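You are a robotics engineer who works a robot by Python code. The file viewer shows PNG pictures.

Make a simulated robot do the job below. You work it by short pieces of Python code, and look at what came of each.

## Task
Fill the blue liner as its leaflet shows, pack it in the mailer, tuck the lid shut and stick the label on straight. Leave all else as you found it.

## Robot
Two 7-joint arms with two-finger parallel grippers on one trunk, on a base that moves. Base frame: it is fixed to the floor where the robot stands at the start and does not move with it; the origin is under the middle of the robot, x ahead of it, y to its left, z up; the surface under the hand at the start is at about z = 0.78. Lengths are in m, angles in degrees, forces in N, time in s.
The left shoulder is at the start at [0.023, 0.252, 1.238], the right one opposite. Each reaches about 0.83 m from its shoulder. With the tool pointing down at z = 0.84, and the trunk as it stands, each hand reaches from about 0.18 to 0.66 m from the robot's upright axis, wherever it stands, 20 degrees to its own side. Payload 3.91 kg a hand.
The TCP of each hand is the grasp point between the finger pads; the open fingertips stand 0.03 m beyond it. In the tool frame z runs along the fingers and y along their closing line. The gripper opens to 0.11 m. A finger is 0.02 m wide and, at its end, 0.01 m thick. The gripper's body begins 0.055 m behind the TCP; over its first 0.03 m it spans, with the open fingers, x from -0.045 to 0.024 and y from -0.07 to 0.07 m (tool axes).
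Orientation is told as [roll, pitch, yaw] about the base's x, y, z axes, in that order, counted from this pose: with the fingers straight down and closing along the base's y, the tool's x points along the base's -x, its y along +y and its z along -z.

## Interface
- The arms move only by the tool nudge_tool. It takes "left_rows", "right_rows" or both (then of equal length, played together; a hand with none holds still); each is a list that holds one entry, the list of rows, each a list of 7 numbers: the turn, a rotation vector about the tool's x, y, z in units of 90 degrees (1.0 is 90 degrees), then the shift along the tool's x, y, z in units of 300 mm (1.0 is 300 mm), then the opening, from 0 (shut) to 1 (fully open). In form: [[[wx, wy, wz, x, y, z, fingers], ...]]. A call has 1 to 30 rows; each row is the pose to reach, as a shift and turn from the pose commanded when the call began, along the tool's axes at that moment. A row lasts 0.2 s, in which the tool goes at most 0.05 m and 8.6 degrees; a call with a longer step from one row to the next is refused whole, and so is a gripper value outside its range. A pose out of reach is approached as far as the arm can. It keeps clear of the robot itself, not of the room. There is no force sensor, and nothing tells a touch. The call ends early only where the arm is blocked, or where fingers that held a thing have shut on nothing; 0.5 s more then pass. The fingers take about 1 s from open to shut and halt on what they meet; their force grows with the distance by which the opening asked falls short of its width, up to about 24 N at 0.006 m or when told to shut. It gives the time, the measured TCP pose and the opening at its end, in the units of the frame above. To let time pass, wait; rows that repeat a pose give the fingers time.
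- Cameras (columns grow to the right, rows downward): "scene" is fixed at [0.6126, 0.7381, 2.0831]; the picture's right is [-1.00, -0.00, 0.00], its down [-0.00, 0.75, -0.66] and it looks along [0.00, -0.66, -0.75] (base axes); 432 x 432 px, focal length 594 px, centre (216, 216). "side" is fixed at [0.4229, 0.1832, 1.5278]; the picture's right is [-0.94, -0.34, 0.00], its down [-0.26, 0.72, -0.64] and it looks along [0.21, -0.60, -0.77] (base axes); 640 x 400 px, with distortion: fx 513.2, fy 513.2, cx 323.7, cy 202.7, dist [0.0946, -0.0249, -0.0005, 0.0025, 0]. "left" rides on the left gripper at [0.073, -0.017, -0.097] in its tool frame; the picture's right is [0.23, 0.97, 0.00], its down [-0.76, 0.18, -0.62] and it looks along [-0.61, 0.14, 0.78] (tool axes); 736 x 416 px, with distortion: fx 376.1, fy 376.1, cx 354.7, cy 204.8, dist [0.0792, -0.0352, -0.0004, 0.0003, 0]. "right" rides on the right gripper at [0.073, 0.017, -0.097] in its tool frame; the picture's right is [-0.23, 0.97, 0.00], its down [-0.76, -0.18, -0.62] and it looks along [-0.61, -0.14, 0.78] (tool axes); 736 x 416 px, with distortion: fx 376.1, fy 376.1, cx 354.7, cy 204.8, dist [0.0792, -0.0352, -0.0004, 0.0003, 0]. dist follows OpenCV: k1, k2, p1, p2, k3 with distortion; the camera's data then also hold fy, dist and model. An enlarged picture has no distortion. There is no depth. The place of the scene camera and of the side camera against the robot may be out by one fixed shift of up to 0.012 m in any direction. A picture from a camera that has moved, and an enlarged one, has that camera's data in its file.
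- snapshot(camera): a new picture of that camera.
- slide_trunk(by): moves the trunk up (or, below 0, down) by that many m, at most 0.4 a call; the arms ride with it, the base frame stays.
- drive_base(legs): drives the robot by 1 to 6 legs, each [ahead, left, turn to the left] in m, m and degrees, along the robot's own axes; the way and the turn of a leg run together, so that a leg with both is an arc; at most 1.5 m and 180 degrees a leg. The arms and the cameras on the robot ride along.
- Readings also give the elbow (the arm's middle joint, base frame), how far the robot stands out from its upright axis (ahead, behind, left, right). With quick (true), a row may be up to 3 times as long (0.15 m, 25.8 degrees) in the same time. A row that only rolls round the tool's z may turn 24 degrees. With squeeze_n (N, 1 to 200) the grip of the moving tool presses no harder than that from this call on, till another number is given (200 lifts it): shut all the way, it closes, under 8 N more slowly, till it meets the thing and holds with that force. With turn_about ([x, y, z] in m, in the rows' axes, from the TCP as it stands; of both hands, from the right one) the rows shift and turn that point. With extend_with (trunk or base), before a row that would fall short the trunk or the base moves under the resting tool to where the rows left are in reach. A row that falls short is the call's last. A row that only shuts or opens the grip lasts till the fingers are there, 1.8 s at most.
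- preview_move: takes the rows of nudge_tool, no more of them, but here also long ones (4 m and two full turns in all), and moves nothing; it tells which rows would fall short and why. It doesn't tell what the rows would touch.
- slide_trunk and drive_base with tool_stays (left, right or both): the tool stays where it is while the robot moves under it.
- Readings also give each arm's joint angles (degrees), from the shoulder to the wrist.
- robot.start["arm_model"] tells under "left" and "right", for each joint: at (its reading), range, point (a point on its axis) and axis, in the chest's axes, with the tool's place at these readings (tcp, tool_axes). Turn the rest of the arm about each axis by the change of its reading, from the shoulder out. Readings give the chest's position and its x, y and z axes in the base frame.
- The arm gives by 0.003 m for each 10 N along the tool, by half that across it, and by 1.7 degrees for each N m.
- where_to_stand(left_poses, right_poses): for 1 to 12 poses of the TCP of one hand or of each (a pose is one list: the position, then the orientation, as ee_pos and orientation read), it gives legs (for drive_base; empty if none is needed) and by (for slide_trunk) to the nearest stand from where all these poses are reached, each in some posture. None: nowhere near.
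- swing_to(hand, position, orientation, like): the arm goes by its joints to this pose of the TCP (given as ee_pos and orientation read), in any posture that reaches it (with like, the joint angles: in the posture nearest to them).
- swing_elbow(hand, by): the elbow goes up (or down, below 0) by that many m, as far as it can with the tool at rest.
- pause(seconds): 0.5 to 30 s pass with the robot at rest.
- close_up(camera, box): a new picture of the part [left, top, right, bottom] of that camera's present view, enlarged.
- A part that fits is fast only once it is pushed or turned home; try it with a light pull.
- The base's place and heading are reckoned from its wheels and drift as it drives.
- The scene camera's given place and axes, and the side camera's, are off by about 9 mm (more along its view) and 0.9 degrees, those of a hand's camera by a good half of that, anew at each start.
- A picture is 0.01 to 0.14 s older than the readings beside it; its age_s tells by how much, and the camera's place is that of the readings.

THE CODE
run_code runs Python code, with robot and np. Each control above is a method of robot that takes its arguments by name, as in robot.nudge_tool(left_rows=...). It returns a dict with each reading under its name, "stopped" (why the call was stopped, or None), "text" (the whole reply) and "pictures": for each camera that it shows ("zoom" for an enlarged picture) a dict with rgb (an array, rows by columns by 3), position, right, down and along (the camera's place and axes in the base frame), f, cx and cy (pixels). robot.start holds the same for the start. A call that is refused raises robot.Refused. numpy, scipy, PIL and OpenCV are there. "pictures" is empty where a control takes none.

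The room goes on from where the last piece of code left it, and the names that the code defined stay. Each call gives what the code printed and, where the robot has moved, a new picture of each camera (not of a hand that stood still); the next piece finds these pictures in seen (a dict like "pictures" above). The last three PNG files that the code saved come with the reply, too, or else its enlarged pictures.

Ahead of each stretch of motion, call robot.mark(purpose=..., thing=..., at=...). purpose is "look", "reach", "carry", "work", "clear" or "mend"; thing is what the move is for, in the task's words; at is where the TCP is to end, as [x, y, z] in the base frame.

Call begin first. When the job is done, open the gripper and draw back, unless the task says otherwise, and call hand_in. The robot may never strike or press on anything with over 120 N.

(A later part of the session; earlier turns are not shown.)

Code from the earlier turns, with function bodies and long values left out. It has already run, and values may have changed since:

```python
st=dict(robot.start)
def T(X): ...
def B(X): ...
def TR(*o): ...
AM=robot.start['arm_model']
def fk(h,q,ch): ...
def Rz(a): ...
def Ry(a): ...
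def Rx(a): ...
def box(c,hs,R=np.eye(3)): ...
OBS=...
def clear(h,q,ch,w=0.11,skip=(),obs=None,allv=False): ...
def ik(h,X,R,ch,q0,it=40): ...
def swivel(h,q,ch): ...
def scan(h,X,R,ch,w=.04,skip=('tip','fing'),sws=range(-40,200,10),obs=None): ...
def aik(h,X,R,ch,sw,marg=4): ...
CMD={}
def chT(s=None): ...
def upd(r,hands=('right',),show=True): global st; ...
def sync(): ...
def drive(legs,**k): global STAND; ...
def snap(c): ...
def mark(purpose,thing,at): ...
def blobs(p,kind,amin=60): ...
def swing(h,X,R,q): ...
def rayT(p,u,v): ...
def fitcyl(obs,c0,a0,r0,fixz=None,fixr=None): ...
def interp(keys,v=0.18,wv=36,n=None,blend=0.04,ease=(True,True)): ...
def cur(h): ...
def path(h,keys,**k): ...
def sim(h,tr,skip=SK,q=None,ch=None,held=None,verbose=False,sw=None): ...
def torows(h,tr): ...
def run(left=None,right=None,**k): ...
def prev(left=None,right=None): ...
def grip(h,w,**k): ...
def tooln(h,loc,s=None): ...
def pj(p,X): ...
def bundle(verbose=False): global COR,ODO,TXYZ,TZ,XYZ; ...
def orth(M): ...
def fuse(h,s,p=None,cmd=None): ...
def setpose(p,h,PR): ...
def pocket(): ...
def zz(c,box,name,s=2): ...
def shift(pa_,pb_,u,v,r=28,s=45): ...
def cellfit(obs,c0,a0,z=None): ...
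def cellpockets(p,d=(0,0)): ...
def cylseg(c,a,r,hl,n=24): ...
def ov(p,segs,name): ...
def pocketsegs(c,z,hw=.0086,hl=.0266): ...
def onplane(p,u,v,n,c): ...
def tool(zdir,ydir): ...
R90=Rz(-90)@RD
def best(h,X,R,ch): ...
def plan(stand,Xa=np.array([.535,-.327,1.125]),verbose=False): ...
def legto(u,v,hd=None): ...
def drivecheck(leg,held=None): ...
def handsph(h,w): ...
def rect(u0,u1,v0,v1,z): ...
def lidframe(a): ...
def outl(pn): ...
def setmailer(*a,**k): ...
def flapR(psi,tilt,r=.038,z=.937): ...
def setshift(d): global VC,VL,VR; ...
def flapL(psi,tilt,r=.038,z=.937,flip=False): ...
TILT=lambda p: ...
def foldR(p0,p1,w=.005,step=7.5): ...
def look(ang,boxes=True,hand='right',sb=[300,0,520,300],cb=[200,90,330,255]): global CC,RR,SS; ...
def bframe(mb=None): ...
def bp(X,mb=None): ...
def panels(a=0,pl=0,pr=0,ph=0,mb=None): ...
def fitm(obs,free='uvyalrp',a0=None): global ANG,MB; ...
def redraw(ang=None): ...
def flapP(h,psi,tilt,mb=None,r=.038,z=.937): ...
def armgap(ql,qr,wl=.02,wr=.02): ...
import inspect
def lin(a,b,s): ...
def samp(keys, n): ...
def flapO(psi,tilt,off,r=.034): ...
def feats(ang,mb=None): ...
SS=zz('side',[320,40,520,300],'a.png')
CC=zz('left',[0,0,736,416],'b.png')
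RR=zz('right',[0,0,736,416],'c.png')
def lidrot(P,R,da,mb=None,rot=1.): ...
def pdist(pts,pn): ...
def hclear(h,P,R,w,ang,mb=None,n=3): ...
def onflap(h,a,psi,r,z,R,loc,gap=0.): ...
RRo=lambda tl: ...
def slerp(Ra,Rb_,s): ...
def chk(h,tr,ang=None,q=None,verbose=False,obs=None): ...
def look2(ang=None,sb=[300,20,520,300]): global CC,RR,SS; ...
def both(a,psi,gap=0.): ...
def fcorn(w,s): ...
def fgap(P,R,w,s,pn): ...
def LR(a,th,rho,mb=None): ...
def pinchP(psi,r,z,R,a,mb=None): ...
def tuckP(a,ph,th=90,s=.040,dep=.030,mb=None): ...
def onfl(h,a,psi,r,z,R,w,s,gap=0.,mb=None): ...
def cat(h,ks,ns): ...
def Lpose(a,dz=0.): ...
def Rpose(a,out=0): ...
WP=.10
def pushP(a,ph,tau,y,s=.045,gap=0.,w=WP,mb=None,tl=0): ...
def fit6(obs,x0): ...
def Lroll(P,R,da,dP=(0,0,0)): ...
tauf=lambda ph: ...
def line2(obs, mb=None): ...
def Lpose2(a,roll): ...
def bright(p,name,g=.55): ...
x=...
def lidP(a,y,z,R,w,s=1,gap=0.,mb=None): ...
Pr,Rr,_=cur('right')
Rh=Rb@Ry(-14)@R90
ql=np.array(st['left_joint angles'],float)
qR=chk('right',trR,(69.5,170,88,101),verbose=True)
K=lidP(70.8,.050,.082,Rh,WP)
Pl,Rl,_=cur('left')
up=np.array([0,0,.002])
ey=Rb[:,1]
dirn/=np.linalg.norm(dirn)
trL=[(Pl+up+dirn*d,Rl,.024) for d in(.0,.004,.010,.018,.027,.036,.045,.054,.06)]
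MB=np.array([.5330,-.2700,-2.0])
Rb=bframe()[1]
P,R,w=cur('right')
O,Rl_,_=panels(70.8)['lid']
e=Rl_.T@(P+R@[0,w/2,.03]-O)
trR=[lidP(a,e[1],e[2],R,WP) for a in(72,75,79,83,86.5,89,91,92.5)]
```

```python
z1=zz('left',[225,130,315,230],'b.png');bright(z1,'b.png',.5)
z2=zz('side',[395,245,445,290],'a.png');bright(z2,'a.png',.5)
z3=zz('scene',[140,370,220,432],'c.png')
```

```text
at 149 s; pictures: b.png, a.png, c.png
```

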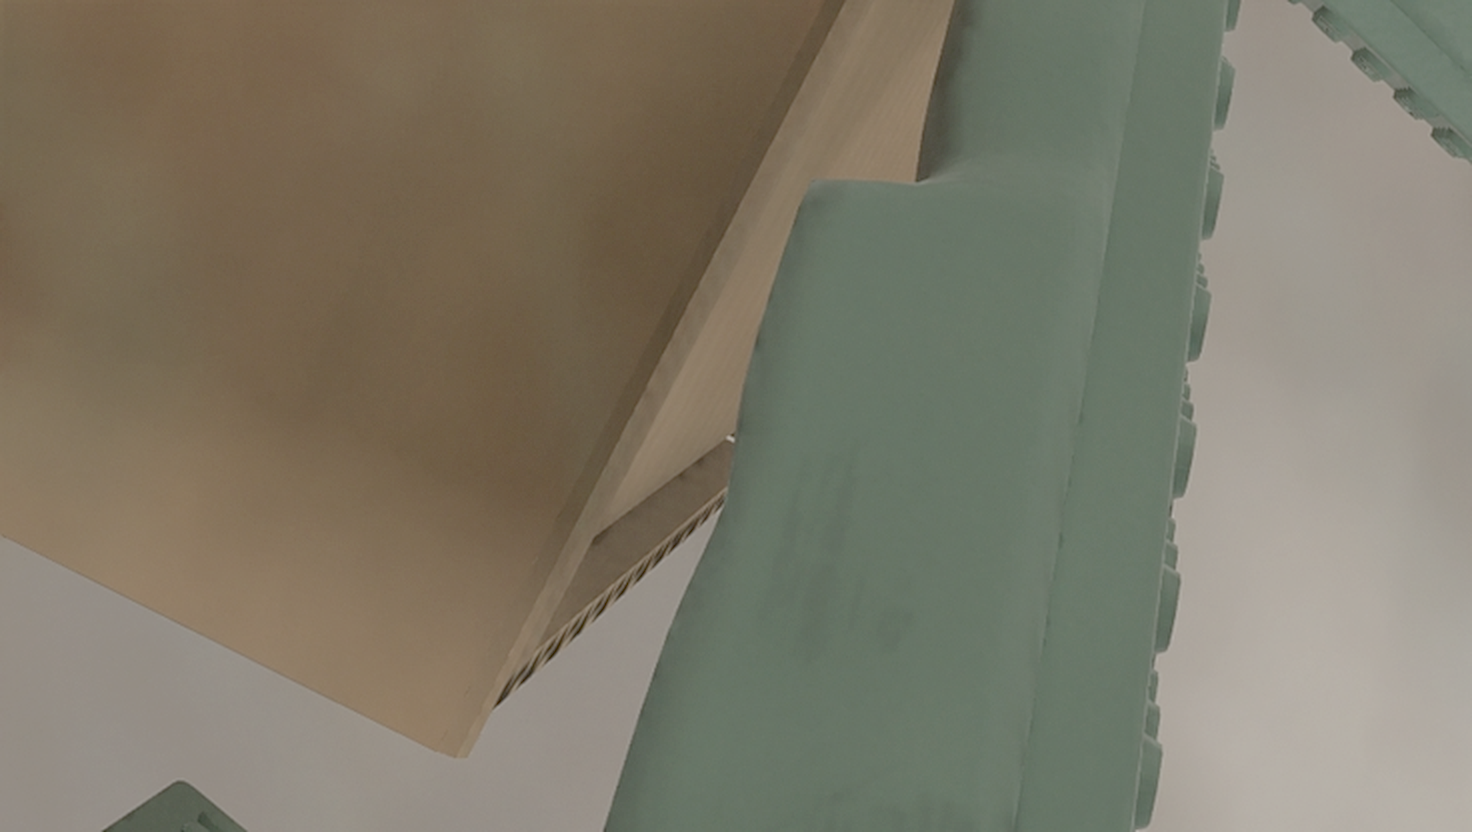

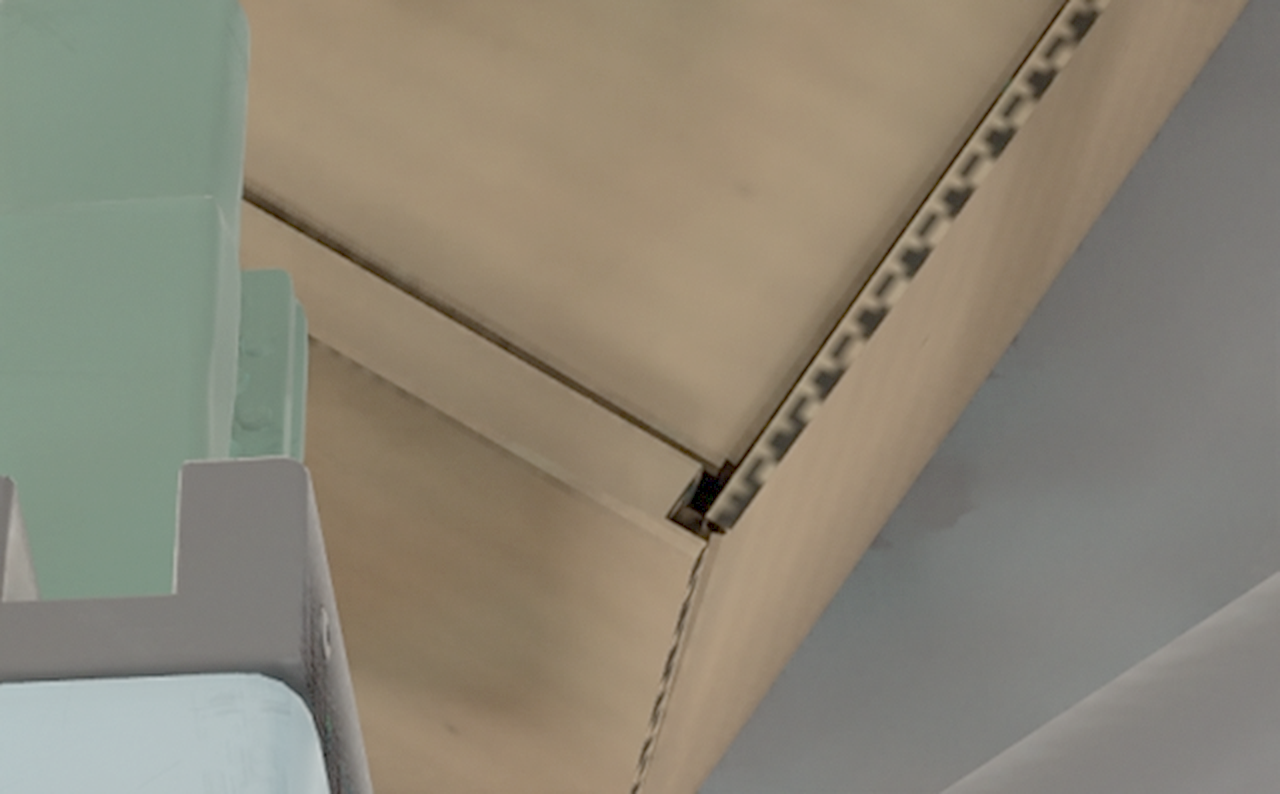

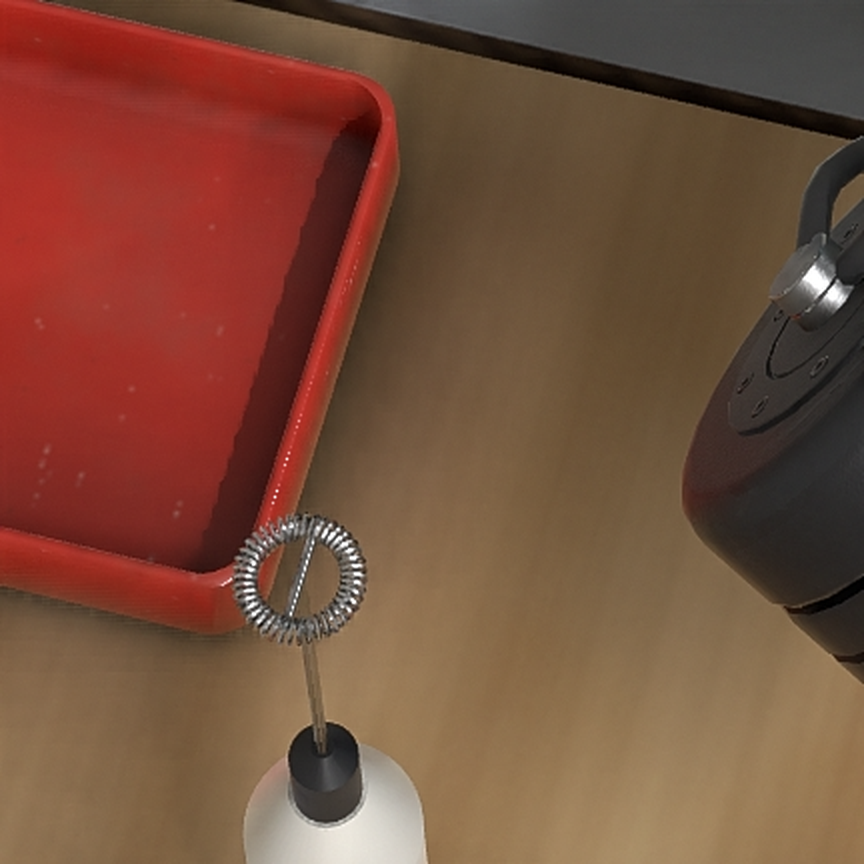

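```python
S1=zz('side',[265,55,335,125],'a.png');bright(S1,'a.png',.7)
C1=zz('scene',[118,130,178,190],'b.png');bright(C1,'b.png',.7)
print(OBS['disp'])
```

```text
(array([ 0.92 , -0.379,  0.816]), array([0.056, 0.065, 0.035]), array([[1., 0., 0.],
       [0., 1., 0.],
       [0., 0., 1.]]))
at 149 s; pictures: a.png, b.png
```

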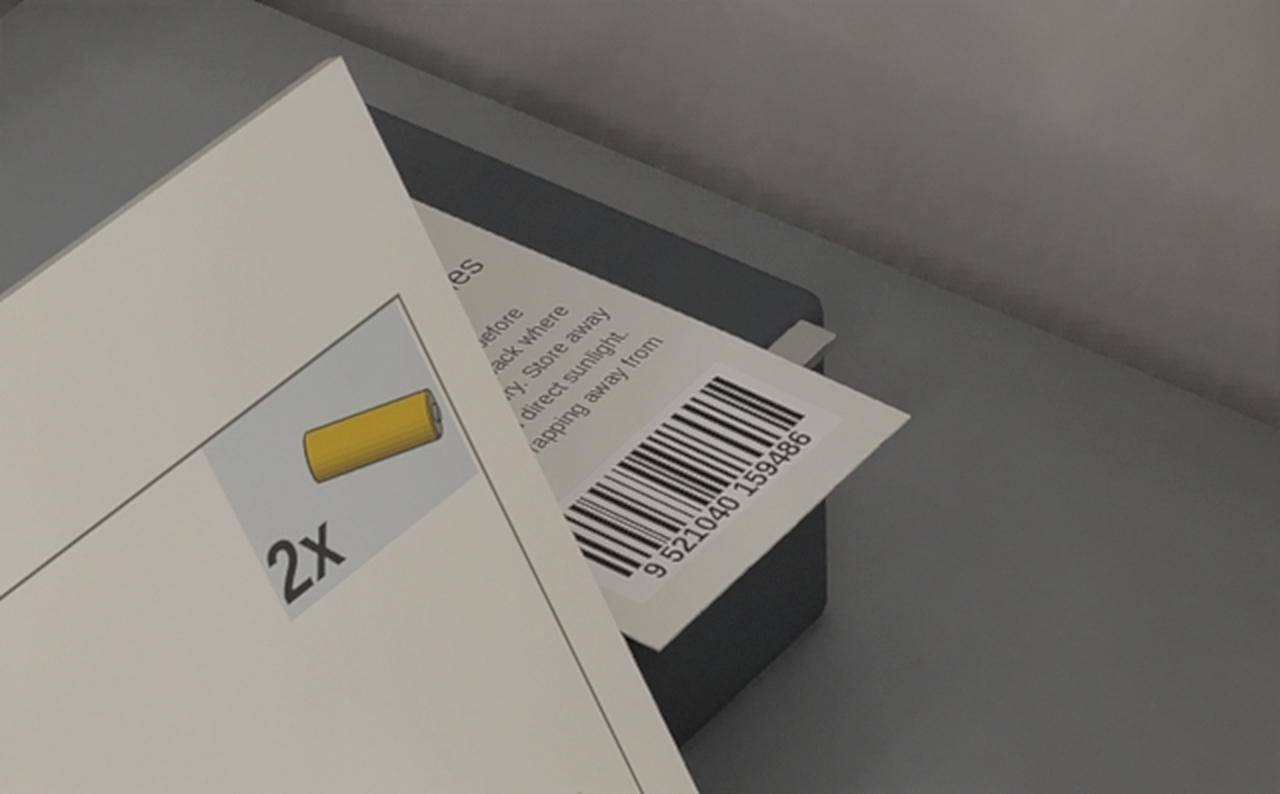

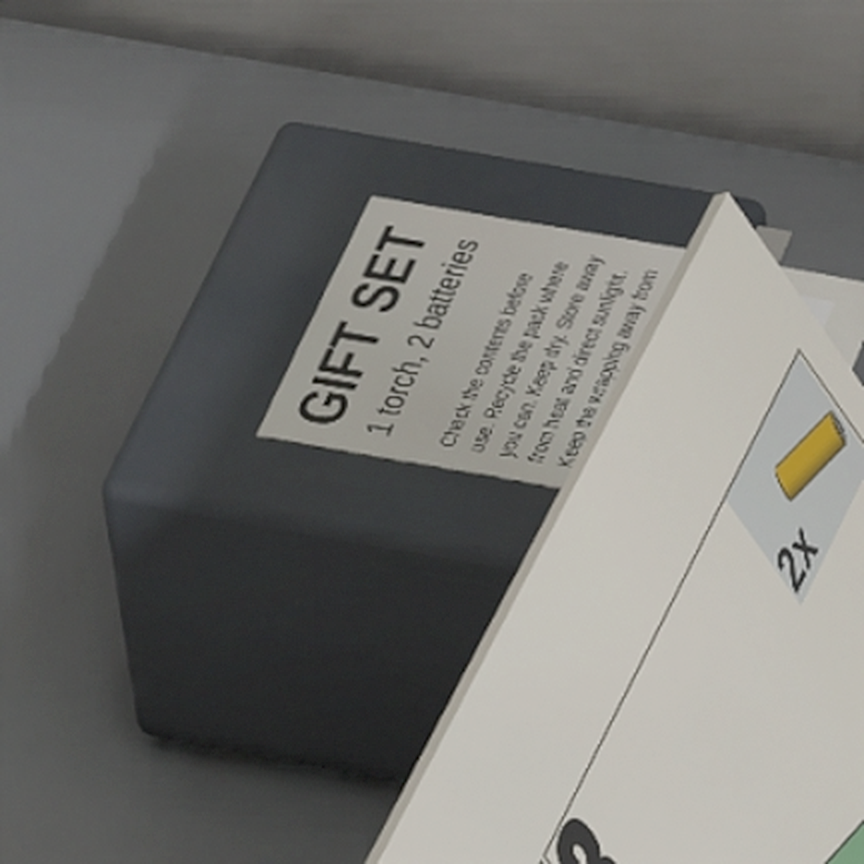

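```python
def onz(p,u,v,z):
    o,d=rayT(p,u,v);return o+d*(z-o[2])/d[2]
for z in(.8544,.851):
    print(z,[np.round(onz(p,u,v,z)[:2],4).tolist() for p,u,v in((S1,911,415),(S1,661,651),(C1,371,195),(C1,256,436),(S1,836,336))])
ch=chT();print(ch[0],np.round(fk('right',np.array(st['right_joint angles'],float),ch)[2][1],3))
obsL={k:OBS[k] for k in('leaf','leaf2','wallR','wallB','table','disp')};OBS['mailer']=box([MB[0],MB[1],.8145],[.0715,.1275,.0355],Rz(MB[2]));obsL['mailer']=OBS['mailer']
for n in('lid','tuck','fL','fR'): OBS.pop(n,None)
for dz in(0,-.1,-.2):
  for pit in(68,78):
    for flip in(0,180):
        R=Ry(-pit)@Rz(flip)@R90;P=np.array([.832+.014,-.374,.8544])-.03*R[:,2]
        o=scan('right',P,R,(ch[0]+[0,0,dz],ch[1]),.02,('tip','fing'),sws=(120,140,160,175),obs=obsL)
        print(dz,pit,flip,np.round(P-.19*R[:,2],3),[(sw,c,qs) for sw,c,qs in o])
```

```text
0.8544 [[0.8323, -0.4125], [0.8315, -0.336], [0.9471, -0.4126], [0.9466, -0.3359], [0.8561, -0.4235]]
0.851 [[0.8348, -0.4161], [0.8339, -0.3392], [0.9485, -0.4161], [0.948, -0.3392], [0.8586, -0.4271]]
[0.1947 0.0799 1.2424] [ 0.12  -0.162  1.238]
0 68 0 [ 0.642 -0.374  0.937] [(120, (0.032, 'mailer', 'wrist'), [[69, 10, -59, 24, 141, -10, 1]]), (140, (0.033, 'mailer', 'wrist'), [[66, 8, -39, 24, 109, -13, 13], [66, 8, -39, 24, -71, 13, -167]]), (160, (0.033, 'mailer', 'wrist'), [[64, 4, -19, 24, 88, -18, 15], [64, 4, -19, 24, -92, 18, -165]]), (175, (0.033, 'mailer', 'wrist'), [[63, 1, -5, 24, 74, -21, 13], [63, 1, -5, 24, -106, 21, -167]])]
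0 68 180 [ 0.642 -0.374  0.937] [(120, (0.032, 'mailer', 'wrist'), [[69, 10, -59, 24, -39, 10, 1]]), (140, (0.033, 'mailer', 'wrist'), [[66, 8, -39, 24, 109, -13, -167], [66, 8, -39, 24, -71, 13, 13]]), (160, (0.033, 'mailer', 'wrist'), [[64, 4, -19, 24, 88, -18, -165], [64, 4, -19, 24, -92, 18, 15]]), (175, (0.033, 'mailer', 'wrist'), [[63, 1, -5, 24, 74, -21, -167], [63, 1, -5, 24, -106, 21, 13]])]
0 78 0 [ 0.631 -0.374  0.9  ] []
0 78 180 [ 0.631 -0.374  0.9  ] []
-0.1 68 0 [ 0.642 -0.374  0.937] [(120, (0.027, 'mailer', 'fore'), [[70, 23, -57, 54, 49, -18, 96], [70, 23, -57, 54, -131, 18, -84]]), (140, (0.017, 'mailer', 'fore'), [[63, 17, -37, 54, 47, -25, 79], [63, 17, -37, 54, -133, 25, -101]]), (160, (0.011, 'mailer', 'fore'), [[59, 9, -18, 54, 42, -31, 65], [59, 9, -18, 54, -138, 31, -115]]), (175, (0.008, 'mailer', 'fore'), [[58, 3, -4, 54, 37, -36, 55], [58, 3, -4, 54, -143, 36, -125]])]
-0.1 68 180 [ 0.642 -0.374  0.937] [(120, (0.027, 'mailer', 'fore'), [[70, 23, -57, 54, 49, -18, -84], [70, 23, -57, 54, -131, 18, 96]]), (140, (0.017, 'mailer', 'fore'), [[63, 17, -37, 54, 47, -25, -101], [63, 17, -37, 54, -133, 25, 79]]), (160, (0.011, 'mailer', 'fore'), [[59, 9, -18, 54, 42, -31, -115], [59, 9, -18, 54, -138, 31, 65]]), (175, (0.008, 'mailer', 'fore'), [[58, 3, -4, 54, 37, -36, -125], [58, 3, -4, 54, -143, 36, 55]])]
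-0.1 78 0 [ 0.631 -0.374  0.9  ] [(120, (-0.004, 'mailer', 'fore'), [[66, 22, -57, 52, 42, -4, 102], [66, 22, -57, 52, -138, 4, -78]]), (140, (-0.013, 'mailer', 'fore'), [[60, 16, -37, 52, 65, -12, 61], [60, 16, -37, 52, -115, 12, -119]]), (160, (-0.019, 'mailer', 'fore'), [[56, 9, -18, 52, 62, -20, 46], [56, 9, -18, 52, -118, 20, -134]]), (175, (-0.021, 'mailer', 'fore'), [[55, 3, -4, 52, 57, -26, 36], [55, 3, -4, 52, -123, 26, -144]])]
-0.1 78 180 [ 0.631 -0.374  0.9  ] [(120, (-0.004, 'mailer', 'fore'), [[66, 22, -57, 52, 42, -4, -78], [66, 22, -57, 52, -138, 4, 102]]), (140, (-0.013, 'mailer', 'fore'), [[60, 16, -37, 52, 65, -12, -119], [60, 16, -37, 52, -115, 12, 61]]), (160, (-0.019, 'mailer', 'fore'), [[56, 9, -18, 52, 62, -20, -134], [56, 9, -18, 52, -118, 20, 46]]), (175, (-0.021, 'mailer', 'fore'), [[55, 3, -4, 52, 57, -26, -144], [55, 3, -4, 52, -123, 26, 36]])]
-0.2 68 0 [ 0.642 -0.374  0.937] [(120, (0.01, 'mailer', 'fore'), [[76, 27, -56, 65, 46, -30, 104], [76, 27, -56, 65, -134, 30, -76]]), (140, (-0.012, 'mailer', 'fore'), [[68, 20, -35, 65, 42, -38, 90], [68, 20, -35, 65, -138, 38, -90]]), (160, (-0.032, 'mailer', 'fore'), [[63, 11, -17, 65, 35, -45, 76], [63, 11, -17, 65, -145, 45, -104]]), (175, (-0.038, 'mailer', 'fore'), [[62, 3, -4, 65, 29, -49, 67], [62, 3, -4, 65, -151, 49, -113]])]
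-0.2 68 180 [ 0.642 -0.374  0.937] [(120, (0.01, 'mailer', 'fore'), [[76, 27, -56, 65, 46, -30, -76], [76, 27, -56, 65, -134, 30, 104]]), (140, (-0.012, 'mailer', 'fore'), [[68, 20, -35, 65, 42, -38, -90], [68, 20, -35, 65, -138, 38, 90]]), (160, (-0.032, 'mailer', 'fore'), [[63, 11, -17, 65, 35, -45, -104], [63, 11, -17, 65, -145, 45, 76]]), (175, (-0.038, 'mailer', 'fore'), [[62, 3, -4, 65, 29, -49, -113], [62, 3, -4, 65, -151, 49, 67]])]
-0.2 78 0 [ 0.631 -0.374  0.9  ] [(120, (-0.022, 'mailer', 'fore'), [[72, 28, -55, 66, 35, -18, 113], [72, 28, -55, 66, -145, 18, -67]]), (140, (-0.037, 'mailer', 'fore'), [[63, 20, -35, 66, 42, -25, 88], [63, 20, -35, 66, -138, 25, -92]]), (160, (-0.052, 'mailer', 'fore'), [[59, 11, -17, 66, 41, -32, 70], [59, 11, -17, 66, -139, 32, -110]]), (175, (-0.057, 'mailer', 'fore'), [[57, 3, -4, 66, 38, -38, 59], [57, 3, -4, 66, -142, 38, -121]])]
-0.2 78 180 [ 0.631 -0.374  0.9  ] [(120, (-0.022, 'mailer', 'fore'), [[72, 28, -55, 66, 35, -18, -67], [72, 28, -55, 66, -145, 18, 113]]), (140, (-0.037, 'mailer', 'fore'), [[63, 20, -35, 66, 42, -25, -92], [63, 20, -35, 66, -138, 25, 88]]), (160, (-0.052, 'mailer', 'fore'), [[59, 11, -17, 66, 41, -32, -110], [59, 11, -17, 66, -139, 32, 70]]), (175, (-0.057, 'mailer', 'fore'), [[57, 3, -4, 66, 38, -38, -121], [57, 3, -4, 66, -142, 38, 59]])]
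at 149 s; pictures: none, as the robot has not moved
```

```python
obsA=dict(obsL);obsA['tall']=OBS['tall'];obsA['tray']=box([.545,.048,.79],[.08,.137,.012],np.eye(3))
def chk2(h,tr,q=None,ch=None,verbose=False,skip=(('mailer','tip'),('mailer','fing'),('disp','tip'),('disp','fing'))):
    q=np.array(st[h+'_joint angles'] if q is None else q,float);ch=ch or chT();o=[];qs=[]
    for i,(P,R,w) in enumerate(tr):
        q,e=ik(h,P,R,ch,q);qs.append(q);o.append(clear(h,q,ch,w,skip,obs=obsA))
        if verbose or e>1e-3: print(i,np.round(P,3),np.round(q),round(swivel(h,q,ch)),o[-1],round(e,4))
    print(h,len(tr),'rows; room',min(o),o.index(min(o)),'q',np.round(q),'sw',round(swivel(h,q,ch)));return qs
Pl,Rl,_=cur('left');RW=Rb@Ry(-8)@Rx(-38)@R90;PW=np.array([.56,-.135,.985])
trL=path('left',[(Pl+[.005,-.02,.05],slerp(Rl,RW,.3),.02),(PW,RW,.014)])
qL=chk2('left',trL,verbose=True)
Pr,Rr,_=cur('right');RLab=Ry(-70)@R90;PLab=np.array([.832+.015,-.3743,.8544-.002])-.03*RLab[:,2];PPre=PLab+[-.075,0,.06]
trR=path('right',[(Pr+[0,0,.06],slerp(Rr,RLab,.1),.09),(np.array([.56,-.28,.955]),slerp(Rr,RLab,.55),.06),(PPre+[-.03,0,.02],RLab,.03)])
qR=chk2('right',trR,verbose=True)
print(min(armgap(qL[min(i,len(qL)-1)],qR[i],.02,.08) for i in range(len(qR))))
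ch2=(ch[0]+[0,0,-.05],ch[1])
tr2=interp([(trR[-1][0]+[0,0,-.05],RLab,.03),(PLab+[-.03,0,.003],RLab,.03),(PLab,RLab,.03)]);q2=chk2('right',tr2,qR[-1],ch2,verbose=True)
RPl=Rb@Ry(-70)@R90;PPl=bp([-.045,0,.889])-.03*RPl[:,2]
tr3=interp([(PLab,RLab,0),(PLab+[-.01,0,.07],RLab,0),(PPl+[.03,-.01,.05],RPl,0),(PPl,RPl,0)]);q3=chk2('right',tr3,q2[-1],ch2,verbose=True)
```

```text
0 [ 0.505 -0.104  0.886] [ 42.  26. -86. 110. -48. -42.   9.] 129 (0.008, 'tall', 'elb') 0
1 [ 0.506 -0.11   0.9  ] [ 44.  25. -86. 113. -37. -46.   5.] 128 (0.009, 'tall', 'elb') 0
2 [ 0.508 -0.116  0.916] [ 47.  24. -86. 116. -26. -51.   2.] 127 (0.015, 'tall', 'elb') 0
3 [ 0.51  -0.122  0.931] [ 50.  23. -84. 118. -15. -56.   1.] 127 (0.025, 'tall', 'elb') 0
4 [ 0.517 -0.125  0.941] [ 53.  22. -82. 119.  -5. -60.   1.] 126 (0.032, 'tall', 'elb') 0
5 [ 0.524 -0.127  0.948] [ 55.  21. -79. 119.   4. -62.   2.] 125 (0.036, 'tall', 'up') 0
6 [ 0.531 -0.128  0.956] [ 57.  20. -77. 119.  13. -65.   3.] 125 (0.038, 'tall', 'up') 0
7 [ 0.539 -0.13   0.963] [ 59.  19. -74. 117.  21. -67.   3.] 125 (0.04, 'tall', 'up') 0
8 [ 0.546 -0.132  0.971] [ 61.  19. -71. 116.  30. -70.   4.] 125 (0.043, 'tall', 'up') 0
9 [ 0.553 -0.133  0.978] [ 62.  18. -69. 113.  37. -72.   5.] 125 (0.047, 'tall', 'up') 0
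10 [ 0.559 -0.135  0.984] [ 63.  17. -66. 111.  43. -73.   5.] 126 (0.051, 'tall', 'up') 0
11 [ 0.56  -0.135  0.985] [ 64.  17. -66. 110.  44. -74.   6.] 126 (0.052, 'tall', 'up') 0
left 12 rows; room (0.008, 'tall', 'elb') 0 q [ 64.  17. -66. 110.  44. -74.   6.] sw 126
0 [ 0.469 -0.219  0.868] [  61.   48.  -78.  123. -136.   80.  -35.] 104 (0.033, 'wallR', 'elb') 0
1 [ 0.469 -0.219  0.894] [  62.   49.  -77.  127. -135.   81.  -34.] 104 (0.027, 'wallR', 'elb') 0
2 [ 0.475 -0.223  0.922] [  64.   51.  -75.  130. -136.   81.  -33.] 104 (0.021, 'wallR', 'elb') 0
3 [ 0.496 -0.237  0.933] [  64.   53.  -74.  130. -139.   76.  -35.] 103 (0.016, 'wallR', 'elb') 0
4 [ 0.521 -0.254  0.942] [  63.   54.  -72.  127. -144.   69.  -36.] 102 (0.013, 'wallR', 'elb') 0
5 [ 0.546 -0.271  0.95 ] [  63.   55.  -71.  125. -148.   62.  -37.] 101 (0.011, 'wallR', 'elb') 0
6 [ 0.572 -0.287  0.954] [  62.   55.  -70.  120. -152.   55.  -37.] 101 (0.012, 'wallR', 'elb') 0
7 [ 0.601 -0.305  0.952] [  61.   54.  -69.  114. -155.   48.  -38.] 101 (0.015, 'wallR', 'elb') 0
8 [ 0.63  -0.323  0.949] [  61.   52.  -68.  107. -158.   41.  -39.] 102 (0.02, 'wallR', 'elb') 0
9 [ 0.658 -0.34   0.947] [  60.   49.  -67.  100. -161.   34.  -39.] 103 (0.027, 'wallR', 'elb') 0
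10 [ 0.688 -0.358  0.945] [  59.   45.  -64.   91. -164.   26.  -40.] 106 (0.038, 'wallR', 'elb') 0.0002
11 [ 0.71  -0.372  0.943] [  58.   41.  -60.   84. -164.   20.  -44.] 110 (0.05, 'wallR', 'elb') 0
12 [ 0.714 -0.374  0.943] [  58.   41.  -60.   83. -164.   19.  -45.] 110 (0.052, 'wallR', 'elb') 0
right 13 rows; room (0.011, 'wallR', 'elb') 5 q [  58.   41.  -60.   83. -164.   19.  -45.] sw 110
(np.float64(0.052), 'body', 'cam')
0 [ 0.717 -0.374  0.892] [  58.   40.  -60.   82. -164.   18.  -45.] 110 (0.021, 'mailer', 'body') 0
1 [ 0.736 -0.374  0.885] [  60.   37.  -62.   76. -163.   16.  -46.] 110 (0.029, 'mailer', 'body') 0
2 [ 0.765 -0.374  0.874] [  64.   32.  -65.   66. -161.   12.  -48.] 110 (0.032, 'mailer', 'wrist') 0
3 [ 0.795 -0.374  0.866] [  69.   26.  -71.   54. -157.    7.  -48.] 107 (0.024, 'mailer', 'wrist') 0
4 [ 0.815 -0.374  0.863] [  73.   21.  -78.   44. -152.    2.  -47.] 101 (0.027, 'mailer', 'wrist') 0
5 [ 0.819 -0.374  0.863] [  74.   20.  -79.   42. -152.    1.  -47.] 100 (0.029, 'mailer', 'wrist') 0
right 6 rows; room (0.021, 'mailer', 'body') 0 q [  74.   20.  -79.   42. -152.    1.  -47.] sw 100
0 [ 0.818 -0.374  0.868] [  74.   21.  -79.   44. -152.    2.  -47.] 100 (0.033, 'mailer', 'wrist') 0
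1 [ 0.814 -0.374  0.897] [  75.   25.  -77.   52. -152.    7.  -47.] 101 (0.045, 'leaf', 'cam') 0
2 [ 0.804 -0.373  0.927] [  76.   29.  -75.   61. -152.   13.  -47.] 102 (0.056, 'leaf', 'cam') 0
3 [ 0.774 -0.364  0.934] [  71.   34.  -69.   73. -157.   19.  -45.] 107 (0.065, 'wallR', 'elb') 0
4 [ 0.74  -0.353  0.936] [  65.   39.  -64.   84. -163.   25.  -42.] 109 (0.052, 'wallR', 'elb') 0
5 [ 0.707 -0.343  0.938] [  57.   41.  -56.   93. -164.   30.  -45.] 114 (0.049, 'wallR', 'elb') 0.0018
6 [ 0.672 -0.333  0.94 ] [  47.   42.  -46.  102. -164.   34.  -51.] 120 (0.055, 'wallR', 'elb') 0.0044
7 [ 0.638 -0.322  0.942] [  37.   41.  -36.  110. -164.   39.  -56.] 126 (0.058, 'mailer', 'body') 0.0049
8 [ 0.603 -0.312  0.943] [  28.   39.  -27.  118. -164.   42.  -62.] 132 (0.06, 'mailer', 'body') 0.0041
9 [ 0.57  -0.302  0.945] [  19.   37.  -21.  125. -164.   45.  -66.] 136 (0.061, 'mailer', 'body') 0.0027
10 [ 0.535 -0.291  0.947] [  11.   34.  -15.  131. -164.   47.  -70.] 140 (0.063, 'mailer', 'body') 0.0015
11 [ 0.502 -0.281  0.947] [   3.   32.  -10.  137. -164.   47.  -74.] 143 (0.072, 'mailer', 'body') 0.0006
12 [ 0.477 -0.273  0.928] [  -5.   28.   -7.  138. -164.   44.  -79.] 145 (0.071, 'mailer', 'body') 0.0001
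13 [ 0.463 -0.268  0.904] [ -10.   26.   -6.  137. -164.   38.  -83.] 146 (0.068, 'mailer', 'carr') 0
14 [ 0.46  -0.267  0.899] [ -11.   26.   -6.  137. -164.   37.  -84.] 147 (0.066, 'mailer', 'carr') 0
right 15 rows; room (0.033, 'mailer', 'wrist') 0 q [ -11.   26.   -6.  137. -164.   37.  -84.] sw 147
at 149 s; pictures: none, as the robot has not moved
```

```python
K1=(Pr+[.035,-.02,.07],slerp(Rr,RLab,.3),.08)
trR1=path('right',[(Pr+[0,0,.045],slerp(Rr,RLab,.08),.095),K1]);qa=chk2('right',trR1)[-1]
for sw in(140,150,160):
    c=[q for q in aik('right',K1[0],K1[1],ch,sw,0) if q[5]>0]
    if not c: print(sw,'none');continue
    q0=c[0];print('== sw',sw,np.round(q0),'elbow',np.round(fk('right',q0,ch)[2][3],3),'from',np.round(fk('right',qa,ch)[2][3],3))
    t=interp([K1,(PPre+[-.02,0,.06],RLab,.03)]);qq=chk2('right',t,q0)
    tr2=interp([(t[-1][0]+[0,0,-.05],RLab,.03),(PLab+[-.03,0,.003],RLab,.03),(PLab,RLab,.03)]);q2=chk2('right',tr2,qq[-1],ch2)
    q3=chk2('right',tr3,q2[-1],ch2);print('q5 min',min(q[4] for q in qq+q2+q3),'q4 max',max(q[3] for q in qq+q2+q3),'elbow end',np.round(fk('right',q3[-1],ch2)[2][3],3))
```

```text
right 5 rows; room (0.016, 'wallR', 'elb') 4 q [  63.   53.  -74.  130. -143.   73.  -34.] sw 103
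== sw 140 [  28.   33.  -30.  130. -153.   92.  -64.] elbow [ 0.152 -0.353  0.966] from [ 0.191 -0.458  1.102]
right 10 rows; room (0.092, 'mailer', 'carr') 0 q [  45.   26.  -26.   85. -144.   34.  -90.] sw 142
right 6 rows; room (0.022, 'mailer', 'fore') 3 q [  64.   15.  -46.   42. -109.   12. -119.] sw 131
10 [ 0.535 -0.291  0.947] [  11.   34.  -15.  131. -164.   47.  -70.] 140 (0.063, 'mailer', 'body') 0.0013
right 15 rows; room (0.03, 'mailer', 'fore') 0 q [ -11.   26.   -6.  137. -164.   37.  -84.] sw 147
q5 min -164.0 q4 max 138.34773622137982 elbow end [-0.021 -0.259  0.901]
== sw 150 [  23.   25.  -23.  130. -157.   96.  -72.] elbow [ 0.151 -0.312  0.941] from [ 0.191 -0.458  1.102]
right 10 rows; room (0.092, 'mailer', 'carr') 0 q [  43.   21.  -18.   85. -143.   38.  -99.] sw 151
right 6 rows; room (0.018, 'mailer', 'fore') 3 q [  61.   12.  -32.   42. -114.   17. -127.] sw 146
right 15 rows; room (0.025, 'mailer', 'fore') 0 q [ -11.   26.   -6.  137. -164.   37.  -84.] sw 147
q5 min -164.0 q4 max 138.34773617653858 elbow end [-0.021 -0.259  0.901]
== sw 160 [  20.   17.  -17.  130. -162.   99.  -81.] elbow [ 0.153 -0.268  0.923] from [ 0.191 -0.458  1.102]
right 10 rows; room (0.092, 'mailer', 'carr') 0 q [  41.   15.  -11.   85. -144.   42. -107.] sw 160
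right 6 rows; room (0.015, 'mailer', 'fore') 3 q [  59.    8.  -20.   42. -120.   21. -134.] sw 158
right 15 rows; room (0.022, 'mailer', 'fore') 0 q [ -12.   21.   -3.  137. -159.   39.  -92.] sw 152
q5 min -161.94340055188275 q4 max 138.34940208244083 elbow end [-0.017 -0.233  0.892]
at 149 s; pictures: none, as the robot has not moved
```

```python
mark('clear','lid',K1[0]);r=run(right=trR1)
z1=zz('left',[225,100,375,240],'d.png');bright(z1,'d.png',.5)
mark('reach','label',PLab)
upd(robot.swing_elbow(hand='right',by=-.16),('right',))
K2=(PPre+[-.01,0,.04],RLab,.03);trR=path('right',[K2]);PW=np.array([.56,-.125,1.01])
trL=path('left',[(Pl+[.005,-.02,.055],slerp(Rl,RW,.3),.02),(PW,RW,.014)])
qL=chk2('left',trL);qR=chk2('right',trR);g=min(armgap(qL[min(i,len(qL)-1)],qR[min(i,len(qR)-1)],.02,.08) for i in range(max(len(qR),len(qL))));print(g);prev(left=trL);prev(right=trR)
if g[0]>.025: r=run(left=trL,right=trR)
SS=zz('side',[300,100,520,330],'a.png');RR=zz('right',[0,0,736,416],'c.png');bright(z1,'d.png',.5)
```

```text
right t 149.8 [ 0.5037 -0.239   0.9326] [ 30.8   0.2 -91.8] w 0.0812 q [63.7, 53.3, -74.8, 129.3, -143.3, 72.8, -33.5] sw 102 (0.015, 'wallR', 'elb')
  err mm [ 0.1 -0.2 -1. ] deg [-0.04  0.   -0.16]
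right t 151.8 [ 0.5027 -0.2394  0.9318] [ 30.6   0.3 -91.7] w 0.0812 q [24.7, 27.4, -25.6, 129.0, -156.0, 94.2, -69.4] sw 147 (0.031, 'mailer', 'tip')
left 12 rows; room (0.008, 'tall', 'elb') 0 q [ 65.  18. -64. 113.  47. -77.   6.] sw 126
right 10 rows; room (0.085, 'mailer', 'body') 6 q [  44.   22.  -23.   80. -142.   33.  -98.] sw 147
(np.float64(0.084), 'tip', 'cam')
every row is in reach
every row is in reach
left t 154.5 [ 0.5599 -0.1243  1.0104] [ 10.1 -37.7 -98.1] w 0.0146 q [65.0, 17.8, -63.5, 113.6, 46.8, -77.2, 6.3] sw 126 (0.048, 'tall', 'up')
right t 154.5 [ 0.7339 -0.3753  0.9604] [ 69.9   0.  -90.1] w 0.0313 q [44.3, 21.9, -22.8, 79.9, -141.9, 32.8, -97.9] sw 147 (0.09, 'mailer', 'fore')
  err mm [-0.1  0.7  0.4] deg [-0.13  0.03  0.11]
  err mm [ 0.1 -1.  -2.3] deg [ 0.    0.1  -0.09]
at 155 s; pictures: scene, right, left, side, a.png, c.png, d.png
```

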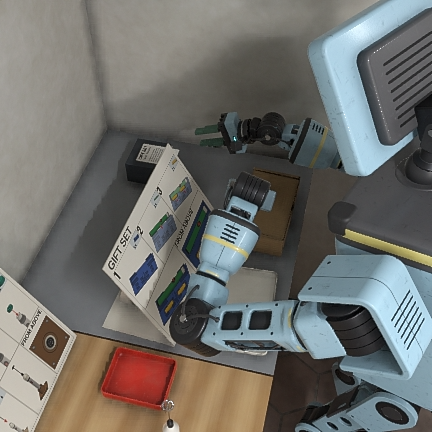

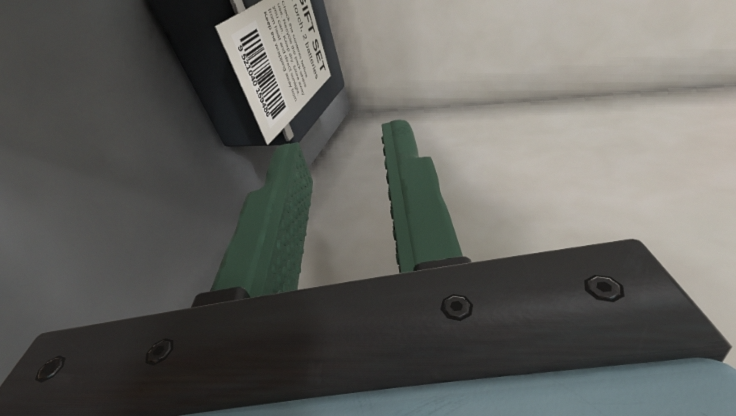

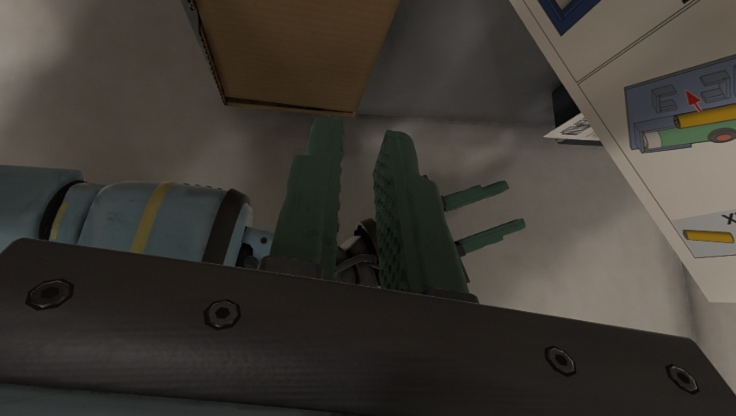

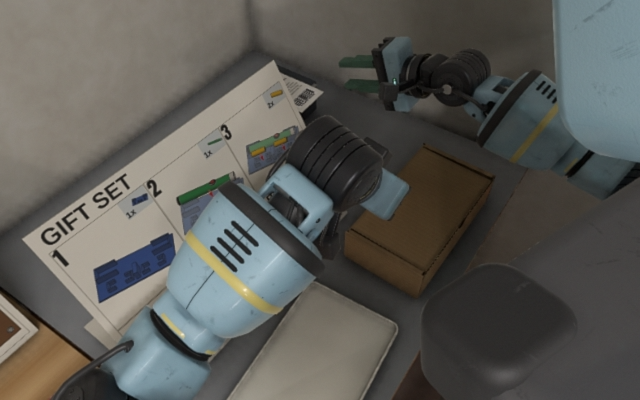

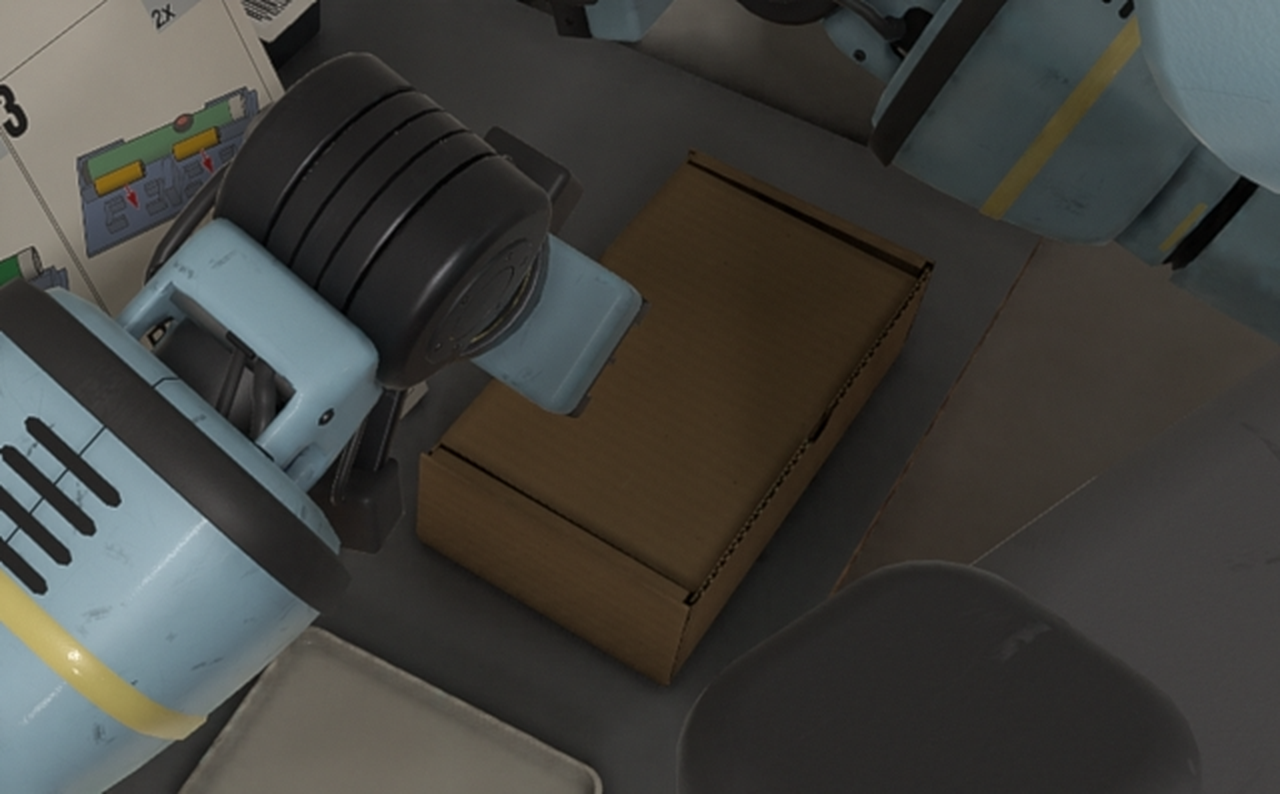

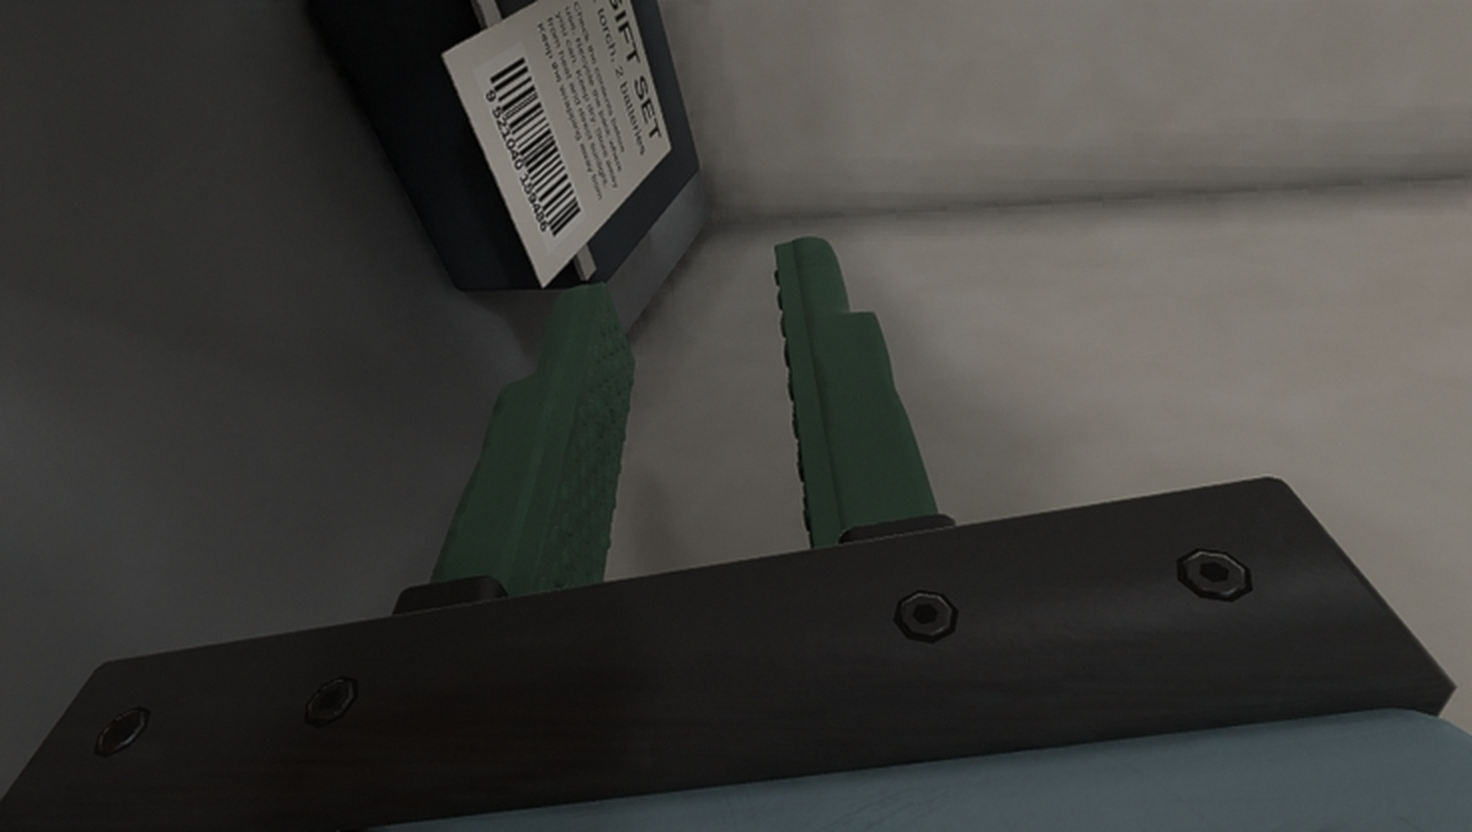

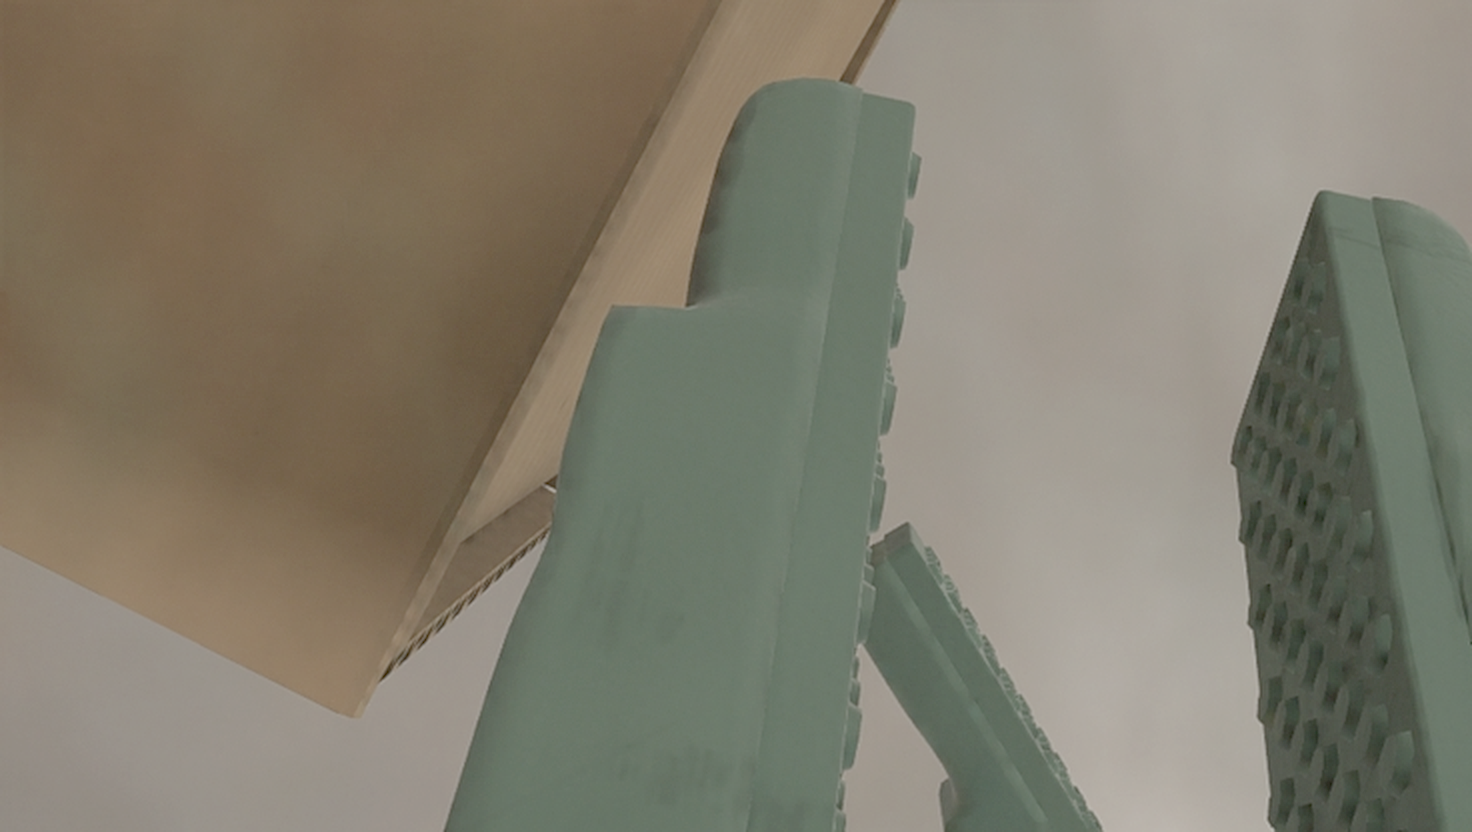

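```python
print('FL',TR((S1,661,651),(RR,442,54)),'FR',TR((S1,911,415),(RR,543,287)),'BR',TR((C1,371,195),(RR,671,150)),'plate',TR((S1,836,336),(RR,587,278)))
ANG=np.array([91,91,88,89.])
fitm([('FLt',SS,690,606),('FRt',SS,933,264),('BLt',SS,421,455),('BRt',SS,691,150),('FLb',SS,667,687),('BLb',SS,416,536)],free='uvy')
for n in('lid','tuck','fL','fR'): OBS.pop(n,None)
print([np.round(onz(SS,u,v,.8505)[:2],4).tolist() for u,v in((690,606),(933,264),(421,455),(691,150))])
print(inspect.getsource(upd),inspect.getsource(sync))
```

```text
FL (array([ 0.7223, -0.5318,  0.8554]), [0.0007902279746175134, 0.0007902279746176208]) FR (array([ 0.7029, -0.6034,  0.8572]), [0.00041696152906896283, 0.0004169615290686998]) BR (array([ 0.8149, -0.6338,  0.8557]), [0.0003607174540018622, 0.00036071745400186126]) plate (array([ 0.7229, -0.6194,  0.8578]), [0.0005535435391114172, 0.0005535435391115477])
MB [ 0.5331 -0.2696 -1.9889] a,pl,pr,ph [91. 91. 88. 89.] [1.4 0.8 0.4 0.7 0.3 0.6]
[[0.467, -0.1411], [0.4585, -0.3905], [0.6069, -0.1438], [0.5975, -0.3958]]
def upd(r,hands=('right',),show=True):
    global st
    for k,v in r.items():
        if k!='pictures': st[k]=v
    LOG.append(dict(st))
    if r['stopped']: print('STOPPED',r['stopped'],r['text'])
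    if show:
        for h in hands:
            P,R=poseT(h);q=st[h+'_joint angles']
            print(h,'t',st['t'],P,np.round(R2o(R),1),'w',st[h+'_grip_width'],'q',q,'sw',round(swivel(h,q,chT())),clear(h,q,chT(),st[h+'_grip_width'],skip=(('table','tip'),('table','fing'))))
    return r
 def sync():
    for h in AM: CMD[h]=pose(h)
at 155 s; pictures: none, as the robot has not moved
```

```python
print([np.round(T(TR(*o)[0]),4).tolist() for o in(((S1,661,651),(RR,442,54)),((S1,911,415),(RR,543,287)),((C1,371,195),(RR,671,150)),((S1,836,336),(RR,587,278)))])
c0={h:CMD[h] for h in AM}
mark('reach','label',PLab)
upd(robot.slide_trunk(by=-.04),('left','right'));sync()
print(chT()[0],[np.round(CMD[h][0]-c0[h][0],4) for h in AM])
K3=(PLab+[-.028,0,.004],RLab,.024);trR=path('right',[K3],v=.1);qR=chk2('right',trR+[(PLab,RLab,.024)]);prev(right=trR+[(PLab,RLab,.024)])
r=run(right=trR)
RR=zz('right',[0,0,736,416],'c.png');SS=zz('side',[280,40,480,200],'a.png');CC=zz('left',[400,80,650,260],'b.png')
```

```text
[[0.8317, -0.3359, 0.8554], [0.8307, -0.41, 0.8572], [0.9466, -0.4117, 0.8557], [0.854, -0.4206, 0.8578]]
left t 155.6 [ 0.5595 -0.124   0.9713] [ 10.  -37.5 -98.2] w 0.0146 q [66.1, 15.0, -58.3, 118.2, 42.5, -84.3, 4.8] sw 134 (0.06, 'tall', 'up')
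right t 155.6 [ 0.7342 -0.3748  0.9224] [ 69.9  -0.1 -90.1] w 0.0313 q [51.1, 29.0, -29.8, 87.1, -147.1, 31.6, -83.9] sw 138 (0.055, 'mailer', 'fore')
[0.2171 0.0705 1.2002] [array([-0.0002,  0.0011, -0.0387]), array([ 0.0003, -0.0006, -0.0403])]
right 7 rows; room (0.018, 'mailer', 'fore') 5 q [  67.   19.  -46.   53. -130.   13.  -97.] sw 131
every row is in reach
right t 157.2 [ 0.79   -0.3742  0.8648] [ 70.    0.  -90.1] w 0.0255 q [60.0, 21.9, -38.8, 63.4, -139.2, 17.9, -92.5] sw 136 (0.019, 'mailer', 'fore')
  err mm [-0.8  0.1 -1.9] deg [ 0.    0.   -0.09]
at 157 s; pictures: scene, right, left, side, c.png, a.png, b.png
```

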